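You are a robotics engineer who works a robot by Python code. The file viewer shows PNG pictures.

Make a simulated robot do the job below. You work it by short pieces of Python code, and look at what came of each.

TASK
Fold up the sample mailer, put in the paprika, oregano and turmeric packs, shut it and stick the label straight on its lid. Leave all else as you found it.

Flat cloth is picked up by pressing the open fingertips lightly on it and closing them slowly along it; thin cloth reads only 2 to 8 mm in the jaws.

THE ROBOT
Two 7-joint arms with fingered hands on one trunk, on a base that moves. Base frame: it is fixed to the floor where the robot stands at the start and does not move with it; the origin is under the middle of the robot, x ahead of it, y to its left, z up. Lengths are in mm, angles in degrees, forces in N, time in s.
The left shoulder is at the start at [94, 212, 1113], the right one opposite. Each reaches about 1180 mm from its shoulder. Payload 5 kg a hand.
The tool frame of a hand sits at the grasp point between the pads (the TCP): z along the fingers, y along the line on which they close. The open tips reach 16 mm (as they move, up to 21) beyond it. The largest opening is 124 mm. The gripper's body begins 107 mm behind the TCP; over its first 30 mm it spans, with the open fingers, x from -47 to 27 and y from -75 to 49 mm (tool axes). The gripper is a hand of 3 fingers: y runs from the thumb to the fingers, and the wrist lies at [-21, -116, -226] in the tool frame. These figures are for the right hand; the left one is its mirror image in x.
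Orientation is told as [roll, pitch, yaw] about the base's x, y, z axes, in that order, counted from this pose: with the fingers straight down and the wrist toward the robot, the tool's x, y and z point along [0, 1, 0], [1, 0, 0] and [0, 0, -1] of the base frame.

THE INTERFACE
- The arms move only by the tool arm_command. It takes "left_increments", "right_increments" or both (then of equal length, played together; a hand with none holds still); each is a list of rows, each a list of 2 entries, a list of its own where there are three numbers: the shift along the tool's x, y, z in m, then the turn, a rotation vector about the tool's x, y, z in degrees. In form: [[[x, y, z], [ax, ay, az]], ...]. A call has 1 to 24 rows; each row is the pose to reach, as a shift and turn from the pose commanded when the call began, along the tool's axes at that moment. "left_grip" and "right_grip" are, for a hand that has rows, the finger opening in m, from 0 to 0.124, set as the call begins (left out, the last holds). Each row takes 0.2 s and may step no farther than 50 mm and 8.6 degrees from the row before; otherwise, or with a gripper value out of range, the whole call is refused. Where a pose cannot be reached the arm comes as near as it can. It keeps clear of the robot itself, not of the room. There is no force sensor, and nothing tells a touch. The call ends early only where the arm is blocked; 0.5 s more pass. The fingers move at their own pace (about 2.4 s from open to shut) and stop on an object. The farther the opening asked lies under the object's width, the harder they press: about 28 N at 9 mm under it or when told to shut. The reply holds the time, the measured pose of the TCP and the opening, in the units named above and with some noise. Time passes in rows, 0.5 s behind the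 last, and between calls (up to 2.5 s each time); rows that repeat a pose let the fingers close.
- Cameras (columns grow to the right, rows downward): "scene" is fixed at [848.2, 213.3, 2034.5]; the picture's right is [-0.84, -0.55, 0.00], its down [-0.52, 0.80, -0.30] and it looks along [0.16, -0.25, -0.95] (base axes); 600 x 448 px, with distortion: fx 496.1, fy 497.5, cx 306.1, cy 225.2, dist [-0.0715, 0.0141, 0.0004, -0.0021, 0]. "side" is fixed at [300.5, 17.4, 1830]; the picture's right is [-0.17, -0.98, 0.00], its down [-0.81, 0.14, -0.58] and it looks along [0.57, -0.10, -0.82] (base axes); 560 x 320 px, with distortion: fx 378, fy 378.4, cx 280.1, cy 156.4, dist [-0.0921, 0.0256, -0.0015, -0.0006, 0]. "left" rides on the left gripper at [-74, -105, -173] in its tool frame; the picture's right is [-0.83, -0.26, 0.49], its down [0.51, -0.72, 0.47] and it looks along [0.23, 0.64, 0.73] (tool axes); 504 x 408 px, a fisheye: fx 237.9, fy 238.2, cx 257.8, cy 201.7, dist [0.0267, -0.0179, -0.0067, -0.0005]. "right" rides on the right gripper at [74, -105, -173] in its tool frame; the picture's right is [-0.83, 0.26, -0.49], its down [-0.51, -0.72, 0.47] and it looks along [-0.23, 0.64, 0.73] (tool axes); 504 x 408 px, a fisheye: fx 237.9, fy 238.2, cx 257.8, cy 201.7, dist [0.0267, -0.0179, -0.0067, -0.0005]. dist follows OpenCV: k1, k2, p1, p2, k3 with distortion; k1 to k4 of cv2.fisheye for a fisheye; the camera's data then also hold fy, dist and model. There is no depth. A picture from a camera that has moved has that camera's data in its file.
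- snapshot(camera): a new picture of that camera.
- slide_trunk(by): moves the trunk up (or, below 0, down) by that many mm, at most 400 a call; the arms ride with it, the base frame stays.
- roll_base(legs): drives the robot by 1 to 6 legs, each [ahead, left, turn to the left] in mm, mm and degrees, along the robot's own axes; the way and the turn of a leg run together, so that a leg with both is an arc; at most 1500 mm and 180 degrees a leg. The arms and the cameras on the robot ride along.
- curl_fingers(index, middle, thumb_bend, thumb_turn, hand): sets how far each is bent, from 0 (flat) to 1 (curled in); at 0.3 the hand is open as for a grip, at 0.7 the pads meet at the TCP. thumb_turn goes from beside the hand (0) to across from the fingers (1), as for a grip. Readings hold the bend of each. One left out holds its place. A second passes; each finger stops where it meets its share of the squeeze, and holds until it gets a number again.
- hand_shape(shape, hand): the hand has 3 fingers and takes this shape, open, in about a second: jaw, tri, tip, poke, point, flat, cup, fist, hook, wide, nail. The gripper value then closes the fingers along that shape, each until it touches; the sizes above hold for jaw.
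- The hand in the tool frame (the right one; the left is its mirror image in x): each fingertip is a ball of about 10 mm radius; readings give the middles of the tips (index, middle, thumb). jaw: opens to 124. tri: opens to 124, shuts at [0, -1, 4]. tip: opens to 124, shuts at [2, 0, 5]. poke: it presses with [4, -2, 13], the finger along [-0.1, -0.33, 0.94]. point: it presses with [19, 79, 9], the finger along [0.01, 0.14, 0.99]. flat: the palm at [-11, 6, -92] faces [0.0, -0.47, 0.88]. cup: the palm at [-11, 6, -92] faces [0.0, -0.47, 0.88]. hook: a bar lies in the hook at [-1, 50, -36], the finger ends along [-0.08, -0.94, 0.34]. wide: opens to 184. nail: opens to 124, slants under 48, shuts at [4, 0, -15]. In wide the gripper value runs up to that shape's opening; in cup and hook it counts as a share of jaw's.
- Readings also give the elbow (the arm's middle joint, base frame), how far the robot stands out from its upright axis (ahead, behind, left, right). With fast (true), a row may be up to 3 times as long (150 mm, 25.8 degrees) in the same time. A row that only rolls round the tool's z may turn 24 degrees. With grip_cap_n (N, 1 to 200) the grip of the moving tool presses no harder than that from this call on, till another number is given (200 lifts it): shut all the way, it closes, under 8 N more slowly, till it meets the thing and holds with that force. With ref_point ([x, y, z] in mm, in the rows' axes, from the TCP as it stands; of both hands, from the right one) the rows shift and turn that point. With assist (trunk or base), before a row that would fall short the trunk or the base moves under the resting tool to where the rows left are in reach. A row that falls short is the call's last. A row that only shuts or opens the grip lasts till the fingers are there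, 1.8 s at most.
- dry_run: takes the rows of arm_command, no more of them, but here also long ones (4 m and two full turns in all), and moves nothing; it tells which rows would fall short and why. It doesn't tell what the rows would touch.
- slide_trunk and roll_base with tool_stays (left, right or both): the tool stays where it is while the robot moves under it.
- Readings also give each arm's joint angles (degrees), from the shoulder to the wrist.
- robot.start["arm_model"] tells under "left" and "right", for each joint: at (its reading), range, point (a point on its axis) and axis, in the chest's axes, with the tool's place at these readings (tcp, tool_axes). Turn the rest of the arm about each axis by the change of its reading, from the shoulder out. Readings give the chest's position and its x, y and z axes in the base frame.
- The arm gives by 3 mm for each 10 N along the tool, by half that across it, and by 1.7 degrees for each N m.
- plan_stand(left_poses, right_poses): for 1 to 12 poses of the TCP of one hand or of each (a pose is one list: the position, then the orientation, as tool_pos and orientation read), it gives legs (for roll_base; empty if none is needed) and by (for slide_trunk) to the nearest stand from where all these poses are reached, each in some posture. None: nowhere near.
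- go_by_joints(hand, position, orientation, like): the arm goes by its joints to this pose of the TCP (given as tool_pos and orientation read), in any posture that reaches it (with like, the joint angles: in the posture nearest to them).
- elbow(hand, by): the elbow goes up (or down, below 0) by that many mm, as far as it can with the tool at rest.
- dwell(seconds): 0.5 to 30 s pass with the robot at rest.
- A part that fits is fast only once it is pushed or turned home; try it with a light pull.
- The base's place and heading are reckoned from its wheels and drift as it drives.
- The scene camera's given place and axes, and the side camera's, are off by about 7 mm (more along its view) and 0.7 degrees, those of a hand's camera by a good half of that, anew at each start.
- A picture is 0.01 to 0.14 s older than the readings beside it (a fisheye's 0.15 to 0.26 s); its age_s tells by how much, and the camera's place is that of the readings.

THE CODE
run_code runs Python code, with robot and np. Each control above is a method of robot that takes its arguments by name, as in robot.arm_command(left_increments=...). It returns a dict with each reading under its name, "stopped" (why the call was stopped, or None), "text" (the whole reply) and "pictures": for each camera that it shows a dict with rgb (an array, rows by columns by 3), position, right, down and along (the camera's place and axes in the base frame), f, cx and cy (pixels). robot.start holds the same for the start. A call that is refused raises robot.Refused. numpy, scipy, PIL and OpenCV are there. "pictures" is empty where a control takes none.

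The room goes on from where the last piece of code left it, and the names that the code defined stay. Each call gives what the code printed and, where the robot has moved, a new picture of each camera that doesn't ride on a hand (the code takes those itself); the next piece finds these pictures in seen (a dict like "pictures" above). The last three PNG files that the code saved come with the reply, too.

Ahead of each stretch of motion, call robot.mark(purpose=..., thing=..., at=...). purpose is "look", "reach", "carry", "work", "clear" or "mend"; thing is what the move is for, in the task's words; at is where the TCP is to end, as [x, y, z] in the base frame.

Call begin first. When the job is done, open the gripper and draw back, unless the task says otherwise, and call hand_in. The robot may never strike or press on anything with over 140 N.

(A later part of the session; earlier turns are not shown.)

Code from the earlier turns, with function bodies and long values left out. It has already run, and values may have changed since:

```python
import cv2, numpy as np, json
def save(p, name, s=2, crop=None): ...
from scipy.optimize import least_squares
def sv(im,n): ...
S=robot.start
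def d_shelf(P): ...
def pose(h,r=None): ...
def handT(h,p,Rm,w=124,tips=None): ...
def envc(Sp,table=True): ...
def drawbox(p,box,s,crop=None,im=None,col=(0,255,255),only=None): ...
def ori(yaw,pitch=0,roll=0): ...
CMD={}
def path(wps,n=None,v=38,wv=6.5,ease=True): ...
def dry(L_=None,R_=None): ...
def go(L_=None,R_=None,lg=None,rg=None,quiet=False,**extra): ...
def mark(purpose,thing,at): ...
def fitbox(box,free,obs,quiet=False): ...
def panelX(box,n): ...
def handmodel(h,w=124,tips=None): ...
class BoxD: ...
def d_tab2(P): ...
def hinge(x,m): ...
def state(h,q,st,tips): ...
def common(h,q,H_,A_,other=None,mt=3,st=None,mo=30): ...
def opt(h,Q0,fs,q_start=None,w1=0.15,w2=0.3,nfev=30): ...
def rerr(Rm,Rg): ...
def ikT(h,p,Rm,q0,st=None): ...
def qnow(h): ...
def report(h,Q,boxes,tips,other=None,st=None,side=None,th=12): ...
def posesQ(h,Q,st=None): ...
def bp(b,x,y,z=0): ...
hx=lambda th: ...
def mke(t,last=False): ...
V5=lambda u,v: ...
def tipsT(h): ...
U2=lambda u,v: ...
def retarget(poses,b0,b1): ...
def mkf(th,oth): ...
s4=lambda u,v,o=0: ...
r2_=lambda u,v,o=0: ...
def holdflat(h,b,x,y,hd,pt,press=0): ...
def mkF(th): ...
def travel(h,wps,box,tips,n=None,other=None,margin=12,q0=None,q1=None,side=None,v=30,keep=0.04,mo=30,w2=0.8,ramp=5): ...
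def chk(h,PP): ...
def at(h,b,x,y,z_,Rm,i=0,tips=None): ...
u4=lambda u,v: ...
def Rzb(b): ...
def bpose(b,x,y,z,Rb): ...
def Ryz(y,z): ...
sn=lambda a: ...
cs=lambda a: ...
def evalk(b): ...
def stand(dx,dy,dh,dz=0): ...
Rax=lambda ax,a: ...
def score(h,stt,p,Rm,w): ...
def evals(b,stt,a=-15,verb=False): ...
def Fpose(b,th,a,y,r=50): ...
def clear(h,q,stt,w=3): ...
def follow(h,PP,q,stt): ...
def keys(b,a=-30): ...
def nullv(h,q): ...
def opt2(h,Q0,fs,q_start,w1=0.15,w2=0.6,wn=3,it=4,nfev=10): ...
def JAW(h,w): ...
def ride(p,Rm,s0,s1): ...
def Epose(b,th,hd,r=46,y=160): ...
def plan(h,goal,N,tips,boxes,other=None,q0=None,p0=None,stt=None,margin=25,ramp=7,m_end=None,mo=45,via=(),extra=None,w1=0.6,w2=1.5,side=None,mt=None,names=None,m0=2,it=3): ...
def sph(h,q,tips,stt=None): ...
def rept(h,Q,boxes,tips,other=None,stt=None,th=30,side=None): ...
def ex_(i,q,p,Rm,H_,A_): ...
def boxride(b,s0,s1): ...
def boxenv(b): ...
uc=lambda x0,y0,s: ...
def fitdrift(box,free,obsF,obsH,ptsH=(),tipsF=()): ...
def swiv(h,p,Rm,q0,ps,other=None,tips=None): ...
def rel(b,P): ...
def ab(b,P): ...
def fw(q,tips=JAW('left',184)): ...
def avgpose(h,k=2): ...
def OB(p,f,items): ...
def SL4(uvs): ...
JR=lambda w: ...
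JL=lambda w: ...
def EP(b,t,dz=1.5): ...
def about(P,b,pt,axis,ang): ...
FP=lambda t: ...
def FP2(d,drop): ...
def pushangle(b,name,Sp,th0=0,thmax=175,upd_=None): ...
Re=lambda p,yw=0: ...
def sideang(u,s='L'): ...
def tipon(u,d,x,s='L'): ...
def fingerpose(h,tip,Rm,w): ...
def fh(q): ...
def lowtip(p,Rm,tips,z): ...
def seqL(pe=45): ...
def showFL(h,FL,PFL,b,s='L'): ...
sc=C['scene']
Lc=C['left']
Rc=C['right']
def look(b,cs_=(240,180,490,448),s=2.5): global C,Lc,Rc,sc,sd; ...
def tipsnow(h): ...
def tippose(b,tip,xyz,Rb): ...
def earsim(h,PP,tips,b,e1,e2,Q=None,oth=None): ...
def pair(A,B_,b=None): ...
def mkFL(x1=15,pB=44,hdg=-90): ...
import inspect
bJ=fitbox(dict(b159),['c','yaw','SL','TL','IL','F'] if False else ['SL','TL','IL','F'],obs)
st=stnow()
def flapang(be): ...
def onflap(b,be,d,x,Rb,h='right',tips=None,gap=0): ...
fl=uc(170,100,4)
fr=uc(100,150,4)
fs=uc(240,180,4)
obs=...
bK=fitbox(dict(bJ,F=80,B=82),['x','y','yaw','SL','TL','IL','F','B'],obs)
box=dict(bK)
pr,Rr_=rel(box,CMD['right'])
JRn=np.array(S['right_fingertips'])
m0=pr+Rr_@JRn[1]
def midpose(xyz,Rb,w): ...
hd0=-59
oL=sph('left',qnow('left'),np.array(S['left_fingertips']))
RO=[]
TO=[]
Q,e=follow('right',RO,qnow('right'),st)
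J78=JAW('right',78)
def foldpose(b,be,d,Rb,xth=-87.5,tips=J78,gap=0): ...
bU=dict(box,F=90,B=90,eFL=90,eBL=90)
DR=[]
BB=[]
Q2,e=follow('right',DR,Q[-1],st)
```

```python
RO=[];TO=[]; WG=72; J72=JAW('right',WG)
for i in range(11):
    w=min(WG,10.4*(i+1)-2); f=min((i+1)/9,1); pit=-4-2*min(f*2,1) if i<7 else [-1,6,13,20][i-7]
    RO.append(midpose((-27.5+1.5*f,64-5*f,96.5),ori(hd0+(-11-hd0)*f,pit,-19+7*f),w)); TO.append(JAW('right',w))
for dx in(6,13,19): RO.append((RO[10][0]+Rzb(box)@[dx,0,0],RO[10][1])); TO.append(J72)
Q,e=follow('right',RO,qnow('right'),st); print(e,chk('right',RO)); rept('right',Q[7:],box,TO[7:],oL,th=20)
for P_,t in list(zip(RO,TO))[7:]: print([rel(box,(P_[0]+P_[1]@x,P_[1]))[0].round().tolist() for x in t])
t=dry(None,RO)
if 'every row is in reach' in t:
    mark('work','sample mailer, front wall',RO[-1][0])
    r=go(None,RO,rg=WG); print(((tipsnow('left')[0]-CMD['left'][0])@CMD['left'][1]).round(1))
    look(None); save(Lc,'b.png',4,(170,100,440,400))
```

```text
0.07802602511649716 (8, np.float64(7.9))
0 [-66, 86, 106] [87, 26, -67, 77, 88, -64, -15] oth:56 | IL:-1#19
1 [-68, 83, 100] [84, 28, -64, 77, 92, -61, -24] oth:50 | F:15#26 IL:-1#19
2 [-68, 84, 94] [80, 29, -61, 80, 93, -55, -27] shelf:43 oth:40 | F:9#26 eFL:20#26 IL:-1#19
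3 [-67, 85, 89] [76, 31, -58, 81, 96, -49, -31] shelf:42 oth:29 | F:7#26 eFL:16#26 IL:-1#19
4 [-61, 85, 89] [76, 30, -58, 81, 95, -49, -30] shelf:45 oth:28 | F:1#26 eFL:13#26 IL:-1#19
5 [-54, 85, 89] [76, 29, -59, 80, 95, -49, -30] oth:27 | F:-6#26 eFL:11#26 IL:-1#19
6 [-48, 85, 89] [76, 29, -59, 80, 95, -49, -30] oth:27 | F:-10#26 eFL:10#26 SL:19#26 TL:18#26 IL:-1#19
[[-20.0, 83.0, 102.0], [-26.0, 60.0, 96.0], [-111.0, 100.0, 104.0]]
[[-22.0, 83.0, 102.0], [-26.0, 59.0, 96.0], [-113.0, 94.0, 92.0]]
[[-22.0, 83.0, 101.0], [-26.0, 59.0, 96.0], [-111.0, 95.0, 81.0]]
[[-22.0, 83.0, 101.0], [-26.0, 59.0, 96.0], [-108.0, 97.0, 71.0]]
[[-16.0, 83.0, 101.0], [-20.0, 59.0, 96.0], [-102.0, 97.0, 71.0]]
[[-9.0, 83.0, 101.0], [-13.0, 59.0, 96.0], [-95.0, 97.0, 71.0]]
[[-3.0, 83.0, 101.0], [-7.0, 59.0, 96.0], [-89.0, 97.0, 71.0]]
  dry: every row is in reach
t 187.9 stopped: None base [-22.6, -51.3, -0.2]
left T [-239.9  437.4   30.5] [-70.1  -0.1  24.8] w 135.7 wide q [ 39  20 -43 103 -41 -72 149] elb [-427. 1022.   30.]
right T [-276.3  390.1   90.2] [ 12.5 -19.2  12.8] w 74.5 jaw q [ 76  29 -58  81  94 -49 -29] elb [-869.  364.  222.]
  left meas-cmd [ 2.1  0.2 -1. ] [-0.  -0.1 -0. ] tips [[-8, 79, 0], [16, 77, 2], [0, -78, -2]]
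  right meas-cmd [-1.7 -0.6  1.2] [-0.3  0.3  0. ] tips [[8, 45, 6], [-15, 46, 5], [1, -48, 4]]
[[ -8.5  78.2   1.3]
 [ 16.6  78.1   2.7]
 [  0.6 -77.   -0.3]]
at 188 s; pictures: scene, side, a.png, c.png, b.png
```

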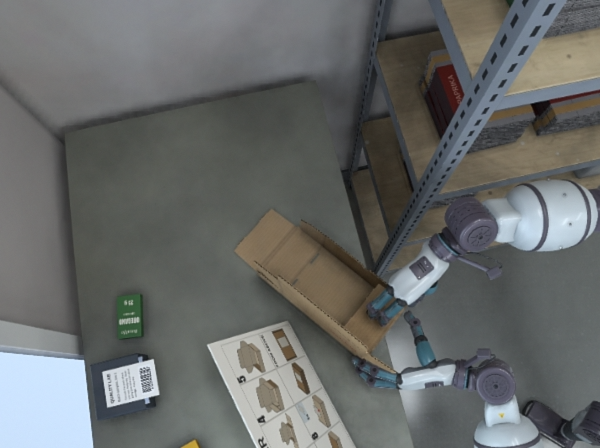

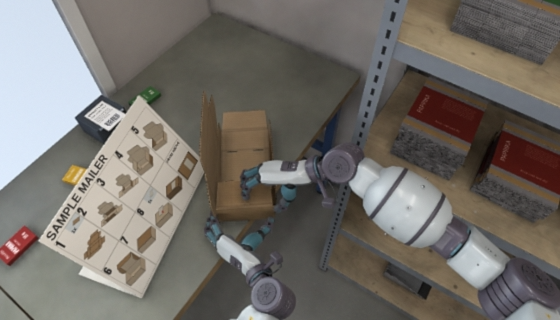

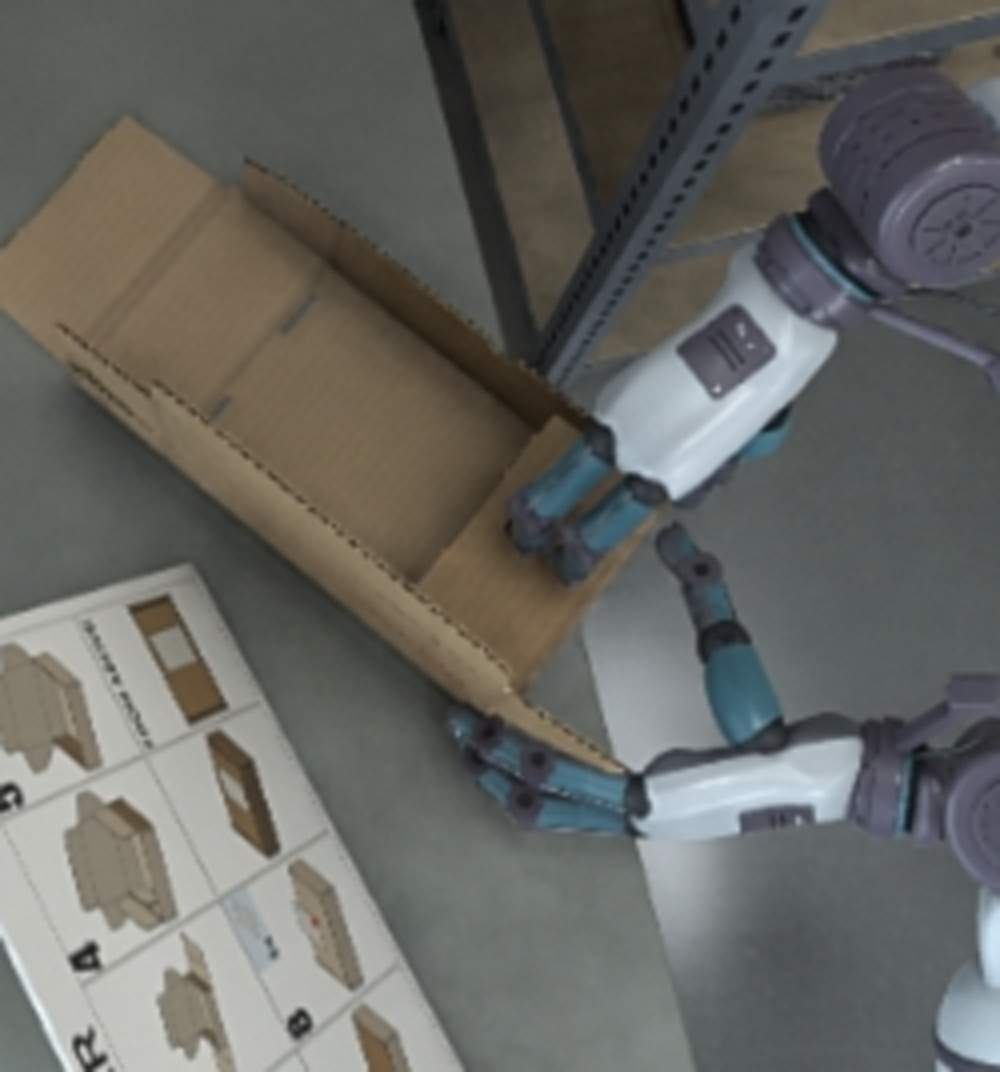

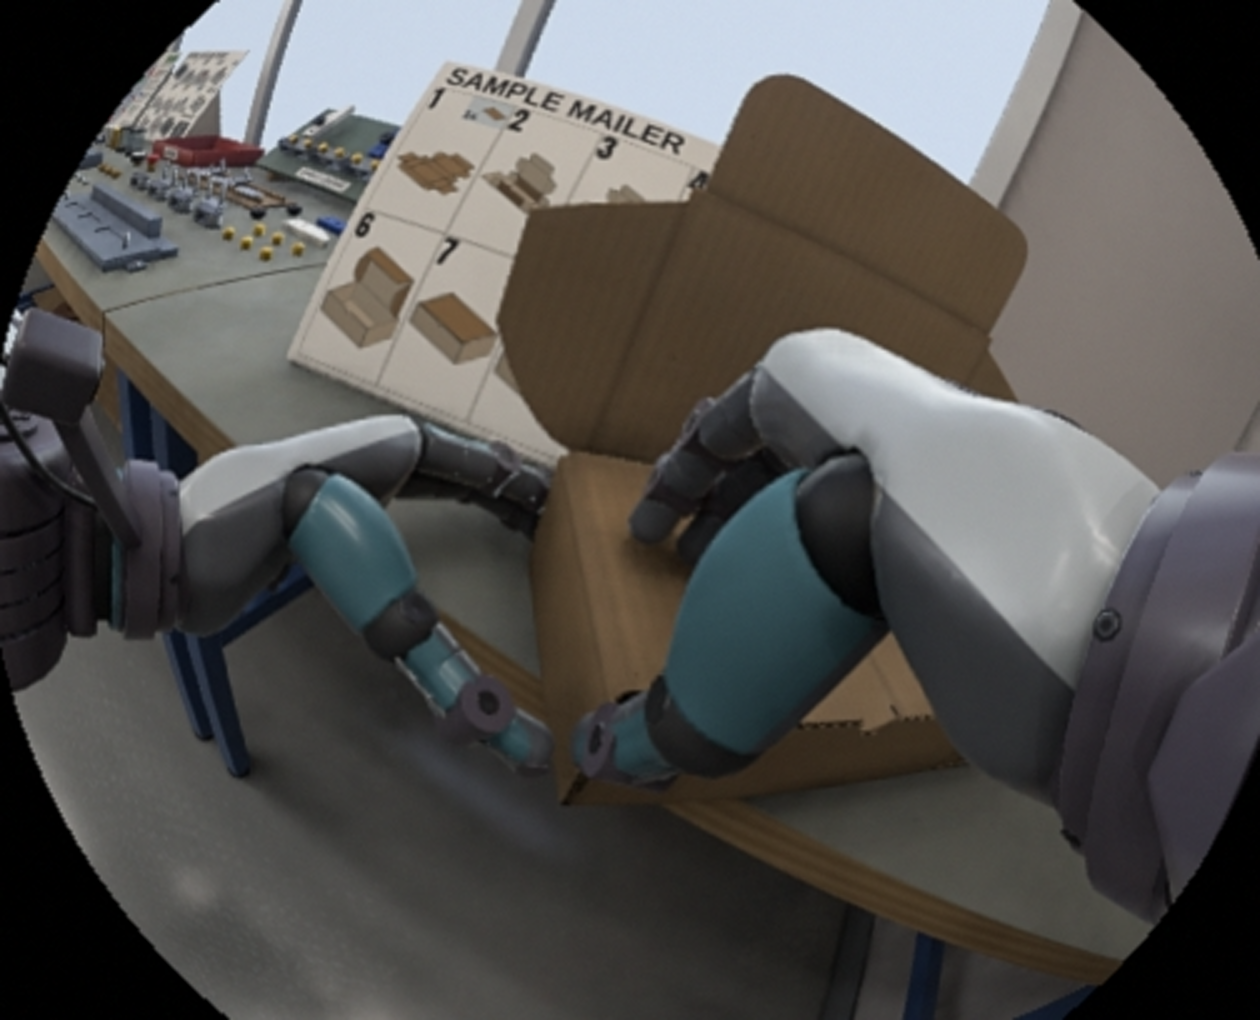

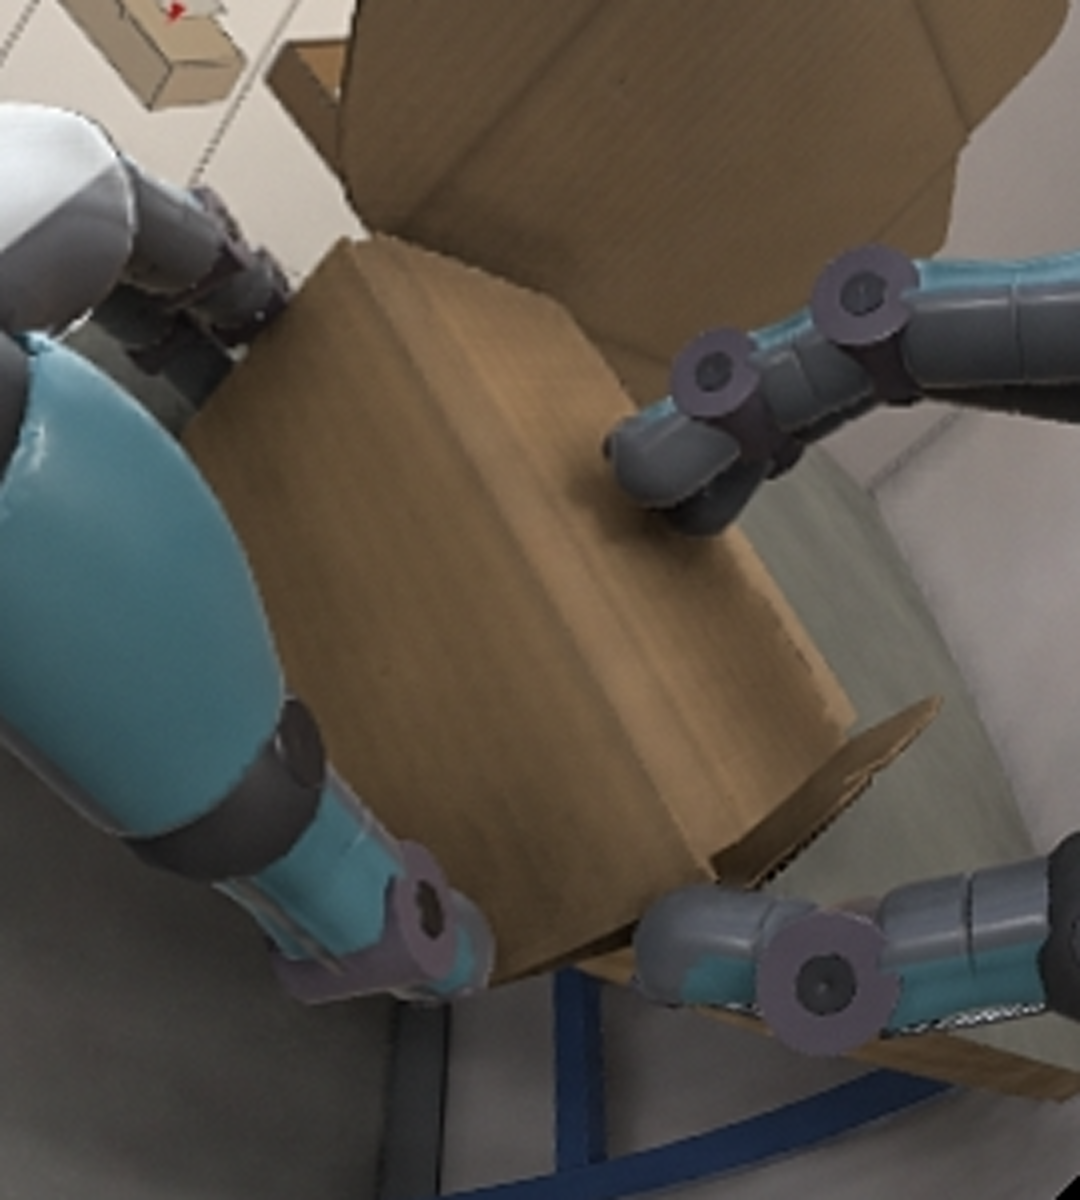

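```python
fl=uc(170,100,4); fr=uc(0,0,2.5); fs=uc(240,180,4)
obs=OB(sc,fs,[('IR',(-71,-280),(128,116)),('base',(-40.5,-115.3),(300,313)),('IL',(-71,280),(555,418)),('dR',(272,-178),(58,324)),('dL',(272,178),(620,768)),('eFR',(-135,-190),(245,160)),('tuck',(374,-88),(155,382))])+\
    OB(Lc,fl,[('SL',(77,197),(345,240)),('SL',(-77,197),(718,880)),('IL',(71,280),(553,297)),('SL',(77,120),(183,435)),('eFR',(-135,-190),(940,698))])+\
    OB(Rc,fr,[('SL',(-77,120),(562,803)),('SL',(77,197),(565,455)),('lid',(302,110),(690,197)),('lid',(302,-110),(992,337)),('dL',(272,178),(528,210))])
bK=fitbox(dict(bK,F=85,B=88,yaw=38),['x','y','yaw','SL','TL','IL','F','B'],obs); bK.update(eFL=90,eBL=90)
for h in('left','right'):
    print(h,[rel(bK,(t,np.eye(3)))[0].round(1).tolist() for t in tipsT(h)]); print(rel(bK,pose(h))[1].round(2))
sv(drawbox(sc,bK,4,(220,180,470,448)),'a.png'); sv(drawbox(Lc,bK,4,(170,100,440,400)),'b.png'); sv(drawbox(Rc,bK,2.5),'c.png')
```

```text
{'c': (-176.5, 327.7), 'yaw': 36.0, 'B': 88.0, 'lid': 1.0, 'F': 83.5, 'dL': 8.5, 'eBL': 97.0, 'eFL': 97.0, 'z': 1.5, 'SL': 85.4, 'TL': 22.6, 'IL': 73.2} res [[0.3, -0.6], [0.4, -0.4], [2.6, -0.4], [-0.1, 0.1], [2.7, -0.4], [1.1, -0.8], [6.3, 4.1], [0.4, -2.3], [0.5, -1.4], [0.4, 0.6], [1.3, 1.6], [-2.6, -0.4], [0.5, -1.8], [-3.6, -0.7], [0.8, -3.2], [-1.5, 0.6], [0.5, -1.3]]
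left [[90.5, 107.8, 38.1], [89.4, 114.9, 15.4], [-62.9, 142.4, 31.4]]
[[ 0.07  0.98 -0.18]
 [ 0.33 -0.19 -0.92]
 [-0.94  0.   -0.34]]
right [[-0.0, 100.7, 101.4], [-6.7, 78.8, 98.0], [-84.2, 127.9, 70.8]]
[[ 0.32  0.87  0.38]
 [ 0.93 -0.37  0.07]
 [ 0.2   0.33 -0.92]]
at 188 s; pictures: a.png, b.png, c.png
```

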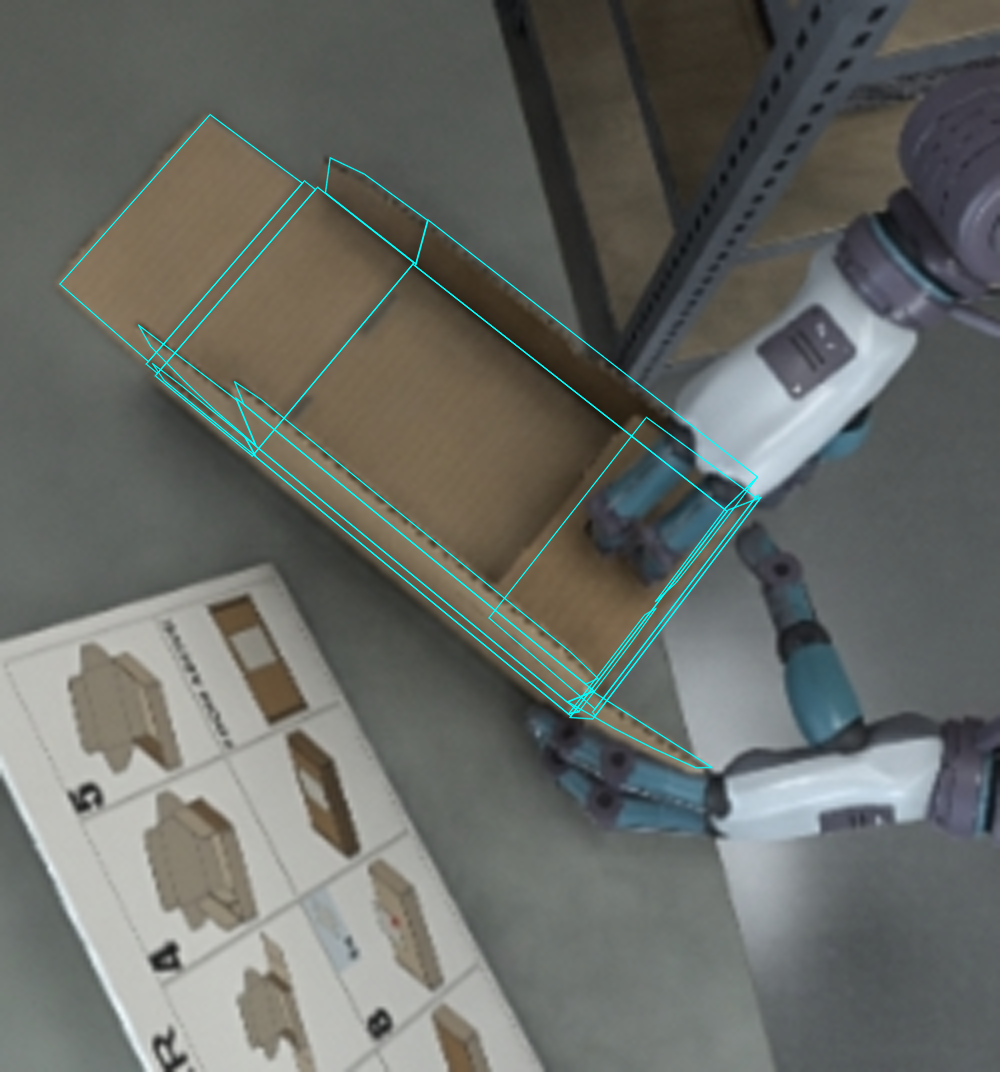

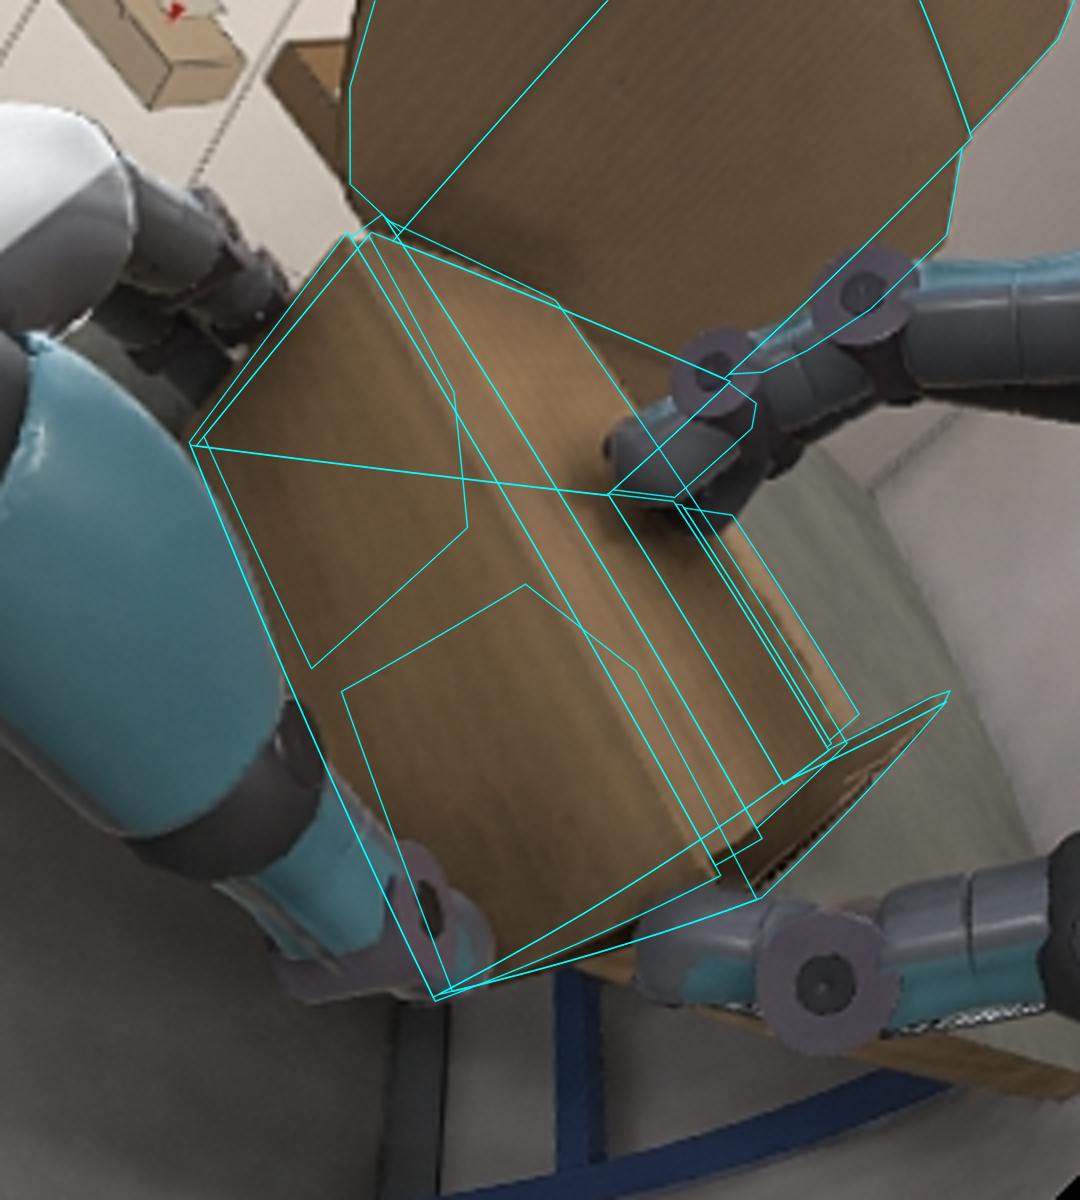

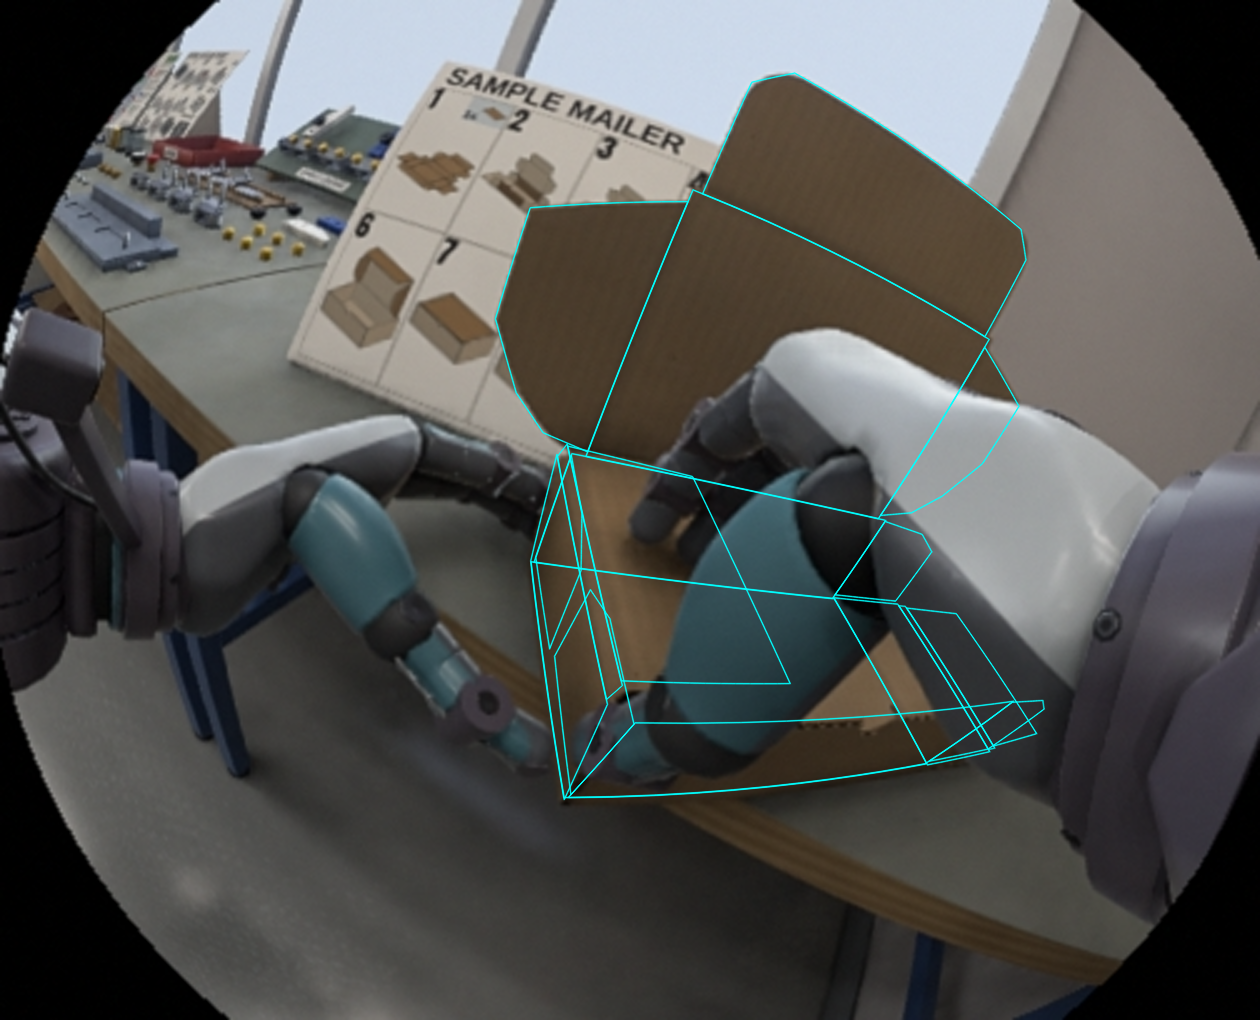

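```python
box=dict(bK); pr,Rr_=rel(box,CMD['right']); m0=pr+Rr_@J72[1]; print('middle cmd',m0.round(1),(pr+Rr_@J72[2]).round(1))
hd1=-11-(36.0-28.1)
print(np.round(Rr_-ori(hd1,20,-12),2).max())
RS=[];TO=[]
for w,dh,pit,rol in[(80,0,16,-12),(88,3,11,-13),(88,9,8,-14),(88,15,10,-15),(88,18,15,-16),(88,18,19,-16)]:
    RS.append(midpose(m0,ori(hd1+dh,pit,rol),w)); TO.append(JAW('right',w))
oL=sph('left',qnow('left'),np.array(S['left_fingertips']))
Q,e=follow('right',RS,qnow('right'),st); print(e,chk('right',RS)); rept('right',Q,dict(box,F=76),TO,oL,th=20)
for P_,t in list(zip(RS,TO)): print([rel(box,(P_[0]+P_[1]@x,P_[1]))[0].round().tolist() for x in t])
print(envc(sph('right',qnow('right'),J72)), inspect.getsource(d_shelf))
```

```text
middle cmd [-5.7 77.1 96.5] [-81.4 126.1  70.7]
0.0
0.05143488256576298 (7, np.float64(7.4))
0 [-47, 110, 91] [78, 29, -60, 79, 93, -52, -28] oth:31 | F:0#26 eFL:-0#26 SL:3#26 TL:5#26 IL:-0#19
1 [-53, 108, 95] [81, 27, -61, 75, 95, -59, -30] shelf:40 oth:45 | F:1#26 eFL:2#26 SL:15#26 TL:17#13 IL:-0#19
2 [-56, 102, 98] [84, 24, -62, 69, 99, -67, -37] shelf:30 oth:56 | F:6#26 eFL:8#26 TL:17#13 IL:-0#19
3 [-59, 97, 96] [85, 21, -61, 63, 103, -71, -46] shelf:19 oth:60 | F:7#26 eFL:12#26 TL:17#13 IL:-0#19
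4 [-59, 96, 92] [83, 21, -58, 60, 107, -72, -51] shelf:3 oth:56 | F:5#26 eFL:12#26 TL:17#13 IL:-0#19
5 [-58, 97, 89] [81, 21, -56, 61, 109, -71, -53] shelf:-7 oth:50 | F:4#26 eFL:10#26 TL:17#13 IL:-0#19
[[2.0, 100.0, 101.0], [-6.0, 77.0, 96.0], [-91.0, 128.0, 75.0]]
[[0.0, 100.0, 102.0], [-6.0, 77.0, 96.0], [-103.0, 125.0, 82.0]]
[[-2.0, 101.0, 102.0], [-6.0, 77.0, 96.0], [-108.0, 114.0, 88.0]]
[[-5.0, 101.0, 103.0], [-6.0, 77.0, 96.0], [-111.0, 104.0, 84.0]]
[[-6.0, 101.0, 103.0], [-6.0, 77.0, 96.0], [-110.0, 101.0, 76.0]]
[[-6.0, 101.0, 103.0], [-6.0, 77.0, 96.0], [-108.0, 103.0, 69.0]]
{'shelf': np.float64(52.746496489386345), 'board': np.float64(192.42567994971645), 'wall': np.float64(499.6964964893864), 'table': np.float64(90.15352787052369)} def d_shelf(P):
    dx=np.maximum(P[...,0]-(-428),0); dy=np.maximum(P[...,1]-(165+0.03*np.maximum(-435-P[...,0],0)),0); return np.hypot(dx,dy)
at 188 s; pictures: none, as the robot has not moved
```

```python
def about_thumb(b,th,mid_yz,roll,w,h='right'):
    """hand pose with the thumb tip at th and the middle tip at given (y,z) (box frame); roll about the pinch line"""
    J=JAW(h,w)
    def f(v): Rb=ori(v[0],v[1],roll); m=np.array(th)+Rb@(J[1]-J[2]); return m[1:]-mid_yz
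    v=least_squares(f,[-10,10]).x; Rb=ori(v[0],v[1],roll); return tippose(b,J[2],th,Rb),v
for th,mid,roll,w in[((-107,105,70),(69,96.5),-11,88),((-107,108,70),(69,96.5),-9,88),((-87.5,103,70),(69,96.5),-11,66),((-87.5,103,62),(68,72),-16,66),((-87.5,103,50),(66,46),-20,66),((-87.5,103,42),(76,22),-25,66),((-87.5,108,42),(76,22),-22,66),((-87.5,112,42),(77,22),-20,66)]:
    P_,v=about_thumb(box,th,mid,roll,w); Q,e=follow('right',path([CMD['right'],P_],n=8),qnow('right'),st); s_=sph('right',Q[-1],JAW('right',w)); D=d_shelf(s_[:,:3])-s_[:,3]
    print(th,mid,roll,v.round(),Q[-1].round(),round(e,1),round(D.min()),D.argmin(),s_[D.argmin()].round(),[rel(box,(P_[0]+P_[1]@x,P_[1]))[0].round().tolist() for x in JAW('right',w)[:2]])
```

```text
(-107, 105, 70) (69, 96.5) -11 [-8. 17.] [ 79.  25. -57.  70. 102. -61. -45.] 0.3 10 0 [-409.  239.  263.   66.] [[-4.0, 93.0, 101.0], [-7.0, 69.0, 96.0]]
(-107, 108, 70) (69, 96.5) -9 [-10.  17.] [ 79.  26. -58.  73.  99. -58. -42.] 0.3 21 0 [-417.  251.  266.   66.] [[-4.0, 93.0, 100.0], [-8.0, 69.0, 96.0]]
(-87.5, 103, 70) (69, 96.5) -11 [-9. 22.] [ 77.  25. -55.  71. 103. -58. -47.] 0.3 11 0 [-418.  241.  249.   66.] [[-8.0, 93.0, 101.0], [-11.0, 69.0, 96.0]]
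(-87.5, 103, 62) (68, 72) -16 [-11.  11.] [ 82.  22. -60.  64. 101. -65. -40.] 0.3 23 0 [-380.  240.  259.   66.] [[-4.0, 91.0, 79.0], [-7.0, 68.0, 72.0]]
(-87.5, 103, 50) (66, 46) -20 [-15.   2.] [ 85.  18. -64.  58.  99. -70. -36.] 0.0 39 38 [-454.  275.  257.   70.] [[-2.0, 88.0, 54.0], [-8.0, 66.0, 46.0]]
(-87.5, 103, 42) (76, 22) -25 [-13.  -8.] [ 89.  10. -68.  42. 100. -81. -40.] 0.1 48 38 [-397.  279.  259.   70.] [[-2.0, 98.0, 32.0], [-6.0, 76.0, 22.0]]
(-87.5, 108, 42) (76, 22) -22 [-16.  -9.] [ 88.  13. -68.  50.  97. -77. -35.] 0.0 52 38 [-412.  286.  262.   70.] [[-2.0, 98.0, 31.0], [-8.0, 76.0, 22.0]]
(-87.5, 112, 42) (77, 22) -20 [-18.  -9.] [ 88.  15. -69.  54.  95. -75. -31.] 0.0 57 37 [-474.  308.  267.   85.] [[-3.0, 99.0, 30.0], [-9.0, 77.0, 22.0]]
at 188 s; pictures: none, as the robot has not moved
```

```python
Pland,v=about_thumb(box,(-107,109,70),(69,96.5),-7,88); mL=rel(box,(Pland[0]+Pland[1]@JAW('right',88)[1],Pland[1]))[0]; print(v,mL)
RS=[];TO=[]
for w,f,pit,rol in[(81,0,16,-11.5),(88,.15,11,-10),(88,.55,9,-8),(88,.95,12,-7),(88,1,v[1],-7)]:
    RS.append(midpose((m0[0],m0[1]+(69-m0[1])*f,96.5),ori(hd1+(v[0]-hd1)*f,pit,rol),w)); TO.append(JAW('right',w))
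Q,e=follow('right',RS,qnow('right'),st); print(e,chk('right',RS)); rept('right',Q,dict(box,F=76),TO,oL,th=20)
for P_,t in list(zip(RS,TO)): print([rel(box,(P_[0]+P_[1]@x,P_[1]))[0].round().tolist() for x in t])
oR2=sph('right',Q[-1],JAW('right',88))
J79=JAW('left',79); RbC=Re(20,-21)
def cornerpose(b,xf,yth,zi=55,Rb=RbC,J=J79):
    t=J@Rb.T; return bpose(b,xf-min(t[0,0],t[1,0]),yth-t[2,1],zi-t[0,2],Rb)
Pcor=cornerpose(box,87.5,131.5); Ppc=cornerpose(box,108,139)
print([rel(box,(Pcor[0]+Pcor[1]@x,Pcor[1]))[0].round().tolist() for x in J79])
pl,Rl=CMD['left']; Lb=path([CMD['left'],(pl+Rzb(box)@[24,6,6],Rl)],n=4)
Lp=path([Lb[-1],Ppc],n=6); QL,e=follow('left',Lb+Lp+[Pcor],qnow('left'),st); print(e)
tl=[JAW('left',135)]*4+[JAW('left',max(79,135-10.4*(i+1))) for i in range(6)]+[J79]
rept('left',QL[:-1],dict(box,B=74),tl,oR2,th=20); rept('left',QL[-2:-1],dict(box,B=74),JAW('left',135),oR2,th=20); rept('left',QL[-1:],dict(box,B=90,SL=90),J79,oR2,th=20)
```

```text
[-11.61150219  16.40402853] [-8.5899194 69.        96.5      ]
0.02524761877642853 (6, np.float64(5.5))
0 [-47, 110, 91] [78, 29, -60, 80, 93, -52, -27] oth:31 | F:0#26 eFL:-0#26 SL:4#26 TL:6#26 IL:-0#19
1 [-52, 108, 94] [81, 28, -62, 79, 91, -56, -27] oth:43 | F:1#26 eFL:1#26 SL:14#26 TL:16#26 IL:-0#19
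2 [-54, 102, 95] [83, 27, -63, 76, 92, -59, -30] oth:50 | F:1#26 eFL:2#26 SL:19#26 TL:19#13 IL:-0#19
3 [-55, 97, 92] [82, 26, -61, 75, 94, -58, -37] shelf:39 oth:50 | F:0#26 eFL:3#26 IL:0#19
4 [-54, 97, 88] [79, 27, -59, 75, 97, -56, -40] shelf:32 oth:44 | F:-0#26 eFL:3#26 IL:0#19
[[2.0, 100.0, 101.0], [-6.0, 77.0, 96.0], [-92.0, 129.0, 74.0]]
[[1.0, 99.0, 101.0], [-6.0, 76.0, 96.0], [-101.0, 127.0, 81.0]]
[[-0.0, 96.0, 100.0], [-6.0, 73.0, 96.0], [-105.0, 118.0, 84.0]]
[[-1.0, 94.0, 99.0], [-6.0, 69.0, 96.0], [-106.0, 109.0, 78.0]]
[[-1.0, 93.0, 99.0], [-6.0, 69.0, 96.0], [-104.0, 109.0, 70.0]]
[[88.0, 92.0, 55.0], [91.0, 99.0, 32.0], [-3.0, 132.0, 48.0]]
0.2742291010407875
0 [16, 128, 33] [39, 21, -43, 103, -41, -72, 149] table:8 oth:48 | base:13#19 B:-8#13 eFL:15#26 eBL:-4#12 SL:5#12 dL:18#10
1 [23, 130, 35] [39, 21, -42, 104, -40, -72, 149] table:9 oth:52 | base:19#19 B:-1#13 eFL:17#26 eBL:0#13 SL:12#12 dL:19#10
2 [30, 132, 36] [39, 22, -42, 104, -40, -72, 149] table:11 oth:57 | B:5#13 eFL:19#26 eBL:5#13 SL:14#26
3 [35, 133, 38] [39, 23, -42, 105, -39, -72, 149] table:12 oth:61 | B:9#13 eBL:10#13 SL:15#26
4 [39, 132, 39] [39, 24, -41, 105, -38, -70, 148] table:12 oth:66 | B:7#13 lid:19#12 eFL:16#26 eBL:9#12 SL:11#26
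5 [44, 130, 41] [39, 25, -41, 105, -37, -69, 148] table:14 oth:61 | B:6#13 lid:17#12 eFL:15#26 eBL:9#12 SL:10#26 dL:19#12
6 [50, 128, 43] [39, 27, -41, 106, -35, -66, 148] table:16 oth:56 | B:6#13 lid:16#12 eFL:14#26 eBL:10#12 SL:9#26 dL:17#12
7 [56, 127, 45] [39, 28, -41, 106, -33, -64, 147] table:19 oth:53 | B:5#13 lid:14#12 eFL:15#26 eBL:11#12 SL:7#26 dL:16#12
8 [61, 125, 47] [39, 30, -41, 106, -31, -62, 147] table:21 oth:52 | B:4#13 lid:13#12 eFL:19#26 eBL:11#12 SL:5#26 dL:15#12
9 [65, 124, 49] [39, 31, -40, 107, -30, -61, 147] table:22 oth:52 | B:5#13 lid:13#13 eBL:10#26 SL:5#26 dL:15#12
0 [65, 124, 49] [39, 31, -40, 107, -30, -61, 147] table:23 oth:58 | SL:18#26
0 [45, 116, 49] [40, 28, -41, 105, -31, -61, 146] table:22 oth:44 | B:1#13 lid:16#13 eFL:4#26 eBL:4#26 SL:1#26 dL:20#12
at 188 s; pictures: none, as the robot has not moved
```

```python
RS=[];TO=[]
for w,f,pit,rol in[(82,0,16,-11.5),(92,.15,10.5,-10),(92,.55,8,-8),(92,.95,11,-7),(92,1,16,-7)]:
    RS.append(midpose((m0[0],m0[1]+(69-m0[1])*f,96.5),ori(hd1+(-11.5-hd1)*f,pit,rol),w)); TO.append(JAW('right',w))
Q,e=follow('right',RS,qnow('right'),st); rept('right',Q[-2:],dict(box,F=76),TO[-2:],oL,th=20)
Lb=path([CMD['left'],(pl+Rzb(box)@[25,7,6],Rl)],n=4)
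t=dry(Lb,RS)
if 'every row is in reach' in t:
    mark('mend','sample mailer, front wall',RS[-1][0])
    r=go(Lb,RS,rg=92); look(dict(box,F=77,B=76,SL=90),(220,180,470,448))
```

```text
0 [-57, 97, 93] [82, 26, -62, 75, 94, -59, -36] shelf:39 oth:53 | F:5#26 eFL:7#26 IL:0#19
1 [-56, 97, 88] [79, 27, -59, 75, 97, -56, -40] shelf:31 oth:46 | F:4#26 eFL:6#26 IL:0#19
  dry: every row is in reach
t 190.1 stopped: None base [-22.6, -51.2, -0.2]
left T [-223.1  457.    36.3] [-70.1  -0.1  24.8] w 135.0 wide q [ 38  23 -42 105 -39 -72 149] elb [-412. 1046.   33.]
right T [-281.   373.7   88.1] [  7.1 -15.9  22.3] w 93.2 jaw q [ 79  28 -59  77  96 -56 -39] elb [-854.  359.  240.]
  left meas-cmd [ 2.8 -0.5 -1.2] [-0.  -0.1 -0. ] tips [[-9, 77, 1], [16, 77, 2], [0, -78, -2]]
  right meas-cmd [-2.   0.7  0.2] [-0.2 -0.1 -0.2] tips [[8, 56, 4], [-17, 56, 5], [1, -57, 4]]
at 190 s; pictures: scene, side, a.png, b.png, c.png
```

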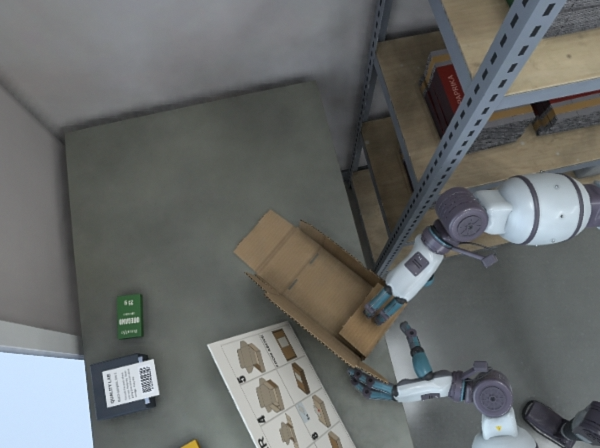

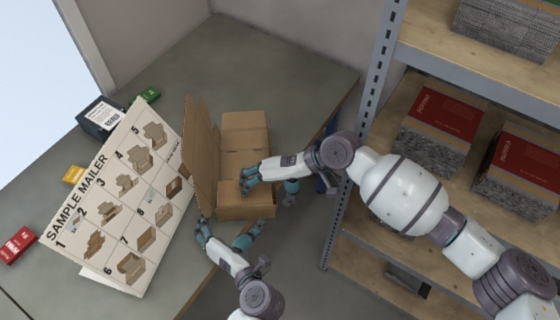

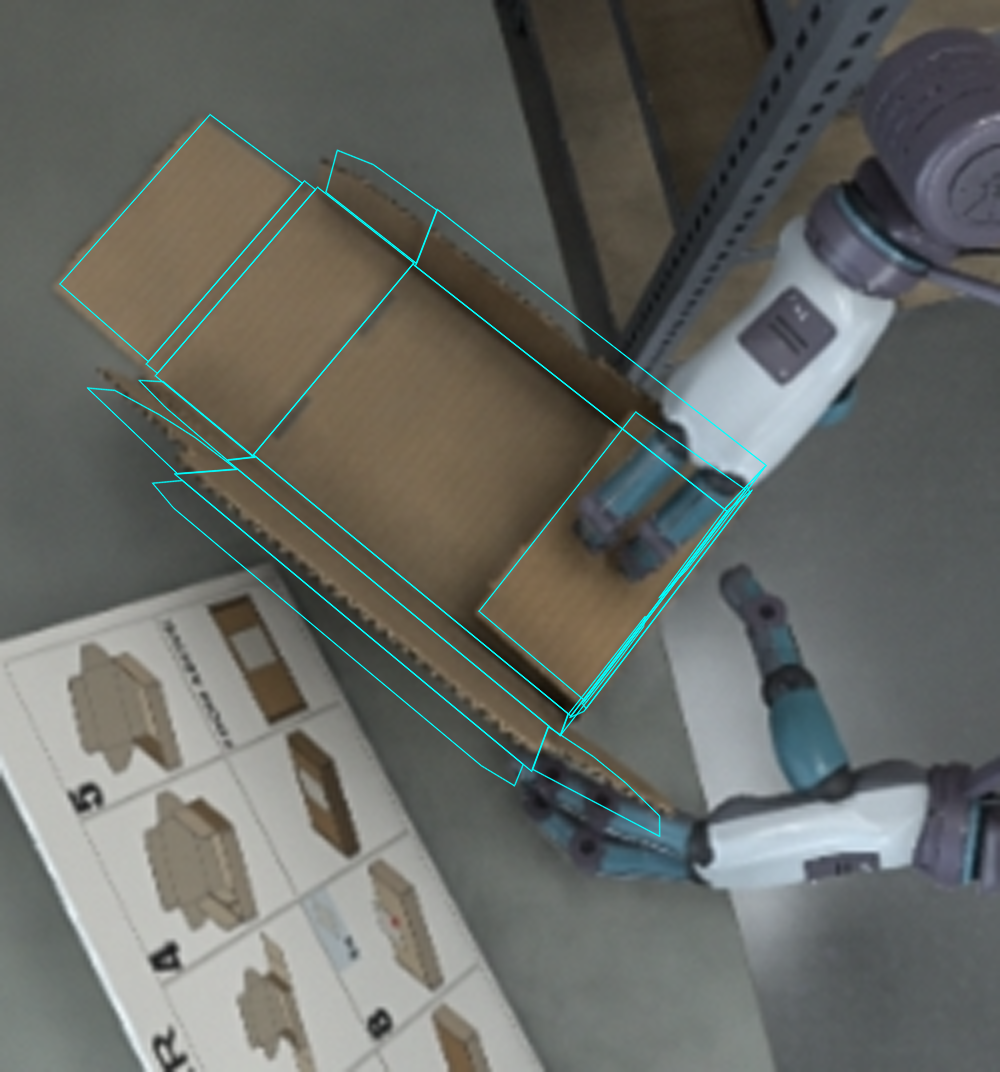

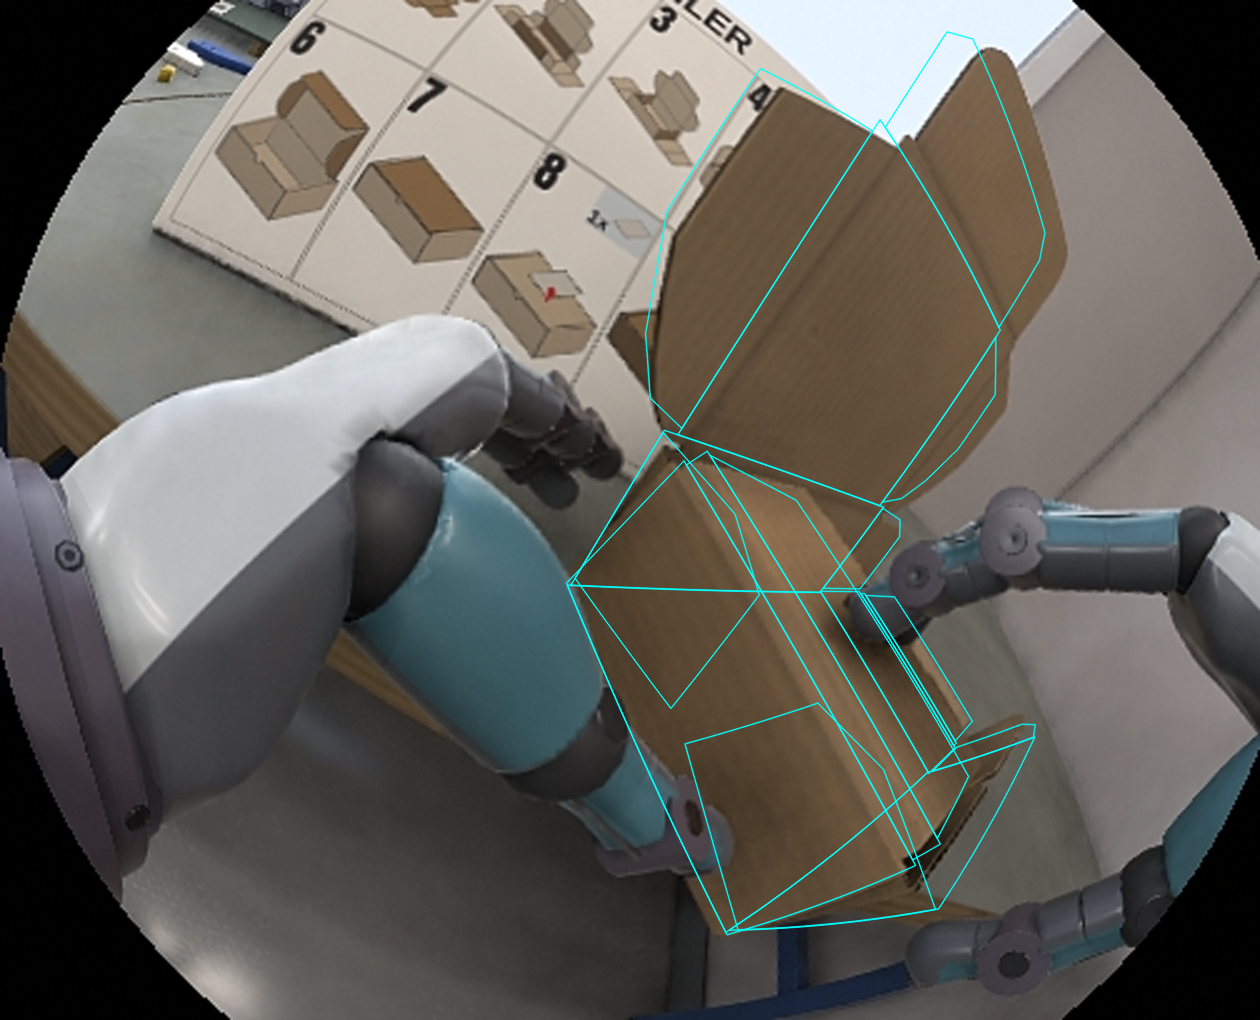

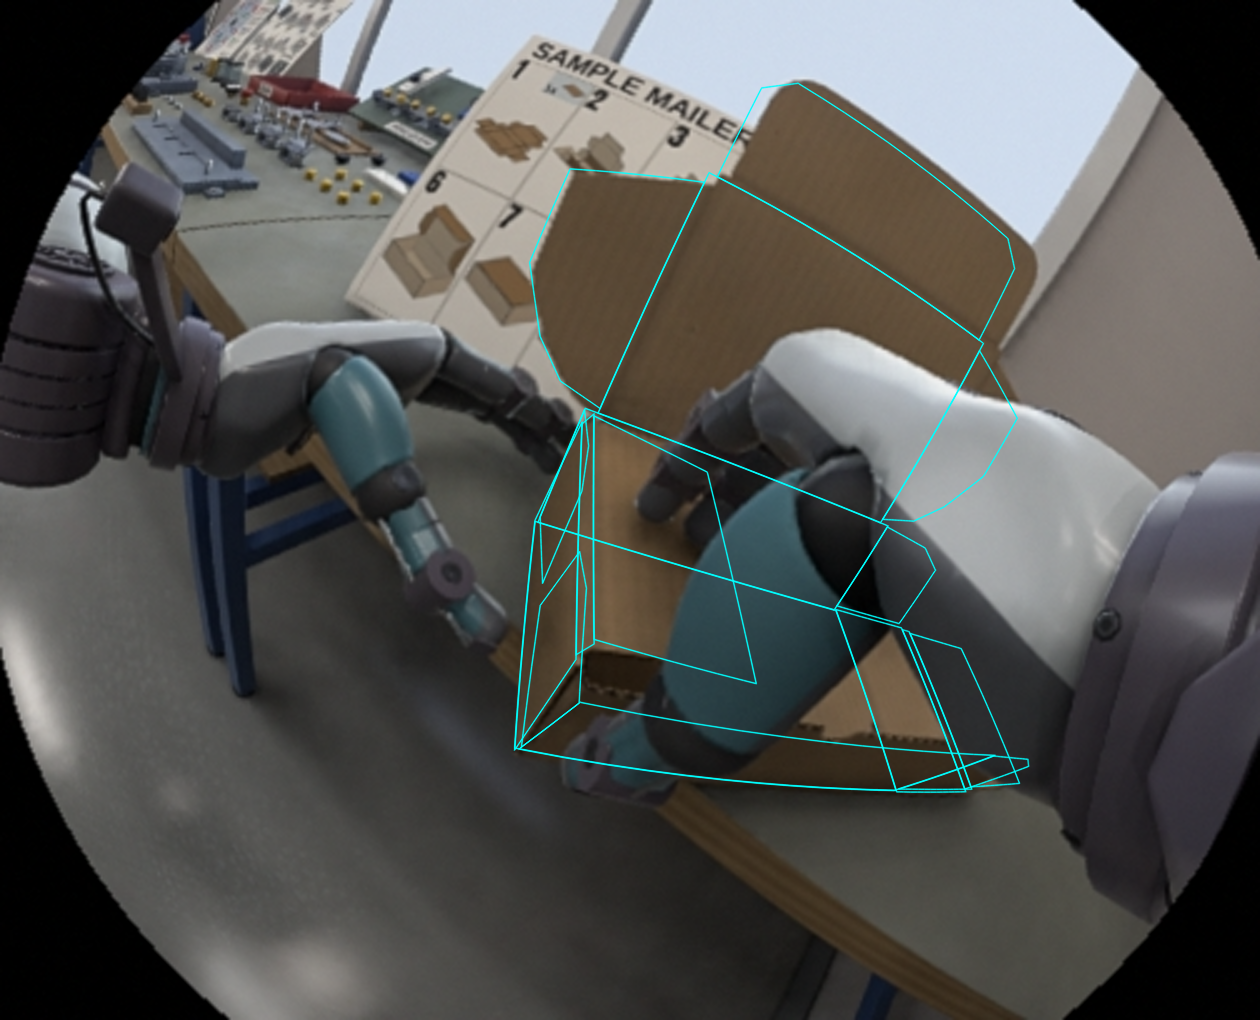

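```python
pr,Rr_=CMD['right']; WG=70
dv=Rr_@(JAW('right',92)[1]-JAW('right',WG)[1])
RC=[(pr+dv*f,Rr_) for f in(.3,.6,.85,1)]
print([rel(box,(RC[-1][0]+Rr_@x,Rr_))[0].round().tolist() for x in JAW('right',WG)])
Ppc=cornerpose(box,109,140); Lp=path([CMD['left'],Ppc],n=6)
mark('work','sample mailer, front wall',RC[-1][0])
r=go(Lp,RC,lg=79,rg=WG,grip_cap_n=5)
for h in('left','right'): print(((tipsnow(h)[0]-CMD[h][0])@CMD[h][1]).round(1).tolist())
look(dict(box,F=90,B=81,SL=90),(220,180,470,448))
```

```text
[[-1.0, 93.0, 99.0], [-6.0, 69.0, 96.0], [-88.0, 105.0, 76.0]]
t 191.8 stopped: None base [-22.6, -51.3, -0.2]
left T [-195.5  465.8   47.4] [-70.1  -0.3  14.9] w 82.1 wide q [ 39  31 -41 107 -30 -61 147] elb [-370. 1088.   60.]
right T [-271.2  375.8   91.2] [  7.1 -16.   22.1] w 63.9 jaw q [ 80  27 -60  76  96 -56 -39] elb [-842.  360.  241.]
  left meas-cmd [ 0.8 -1.7 -1.2] [-0.  -0.3 -0. ] tips [[-7, 48, 5], [16, 50, 5], [0, -54, 4]]
  right meas-cmd [-2.  -1.2  0.3] [-0.1 -0.2 -0.4] tips [[8, 40, 5], [-16, 42, 5], [0, -44, 4]]
[[-8.0, 49.5, 6.1], [16.5, 50.7, 6.0], [0.7, -52.1, 5.7]]
[[8.4, 39.0, 3.8], [-15.2, 41.0, 4.5], [1.1, -45.4, 2.8]]
at 192 s; pictures: scene, side, a.png, b.png, c.png
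```

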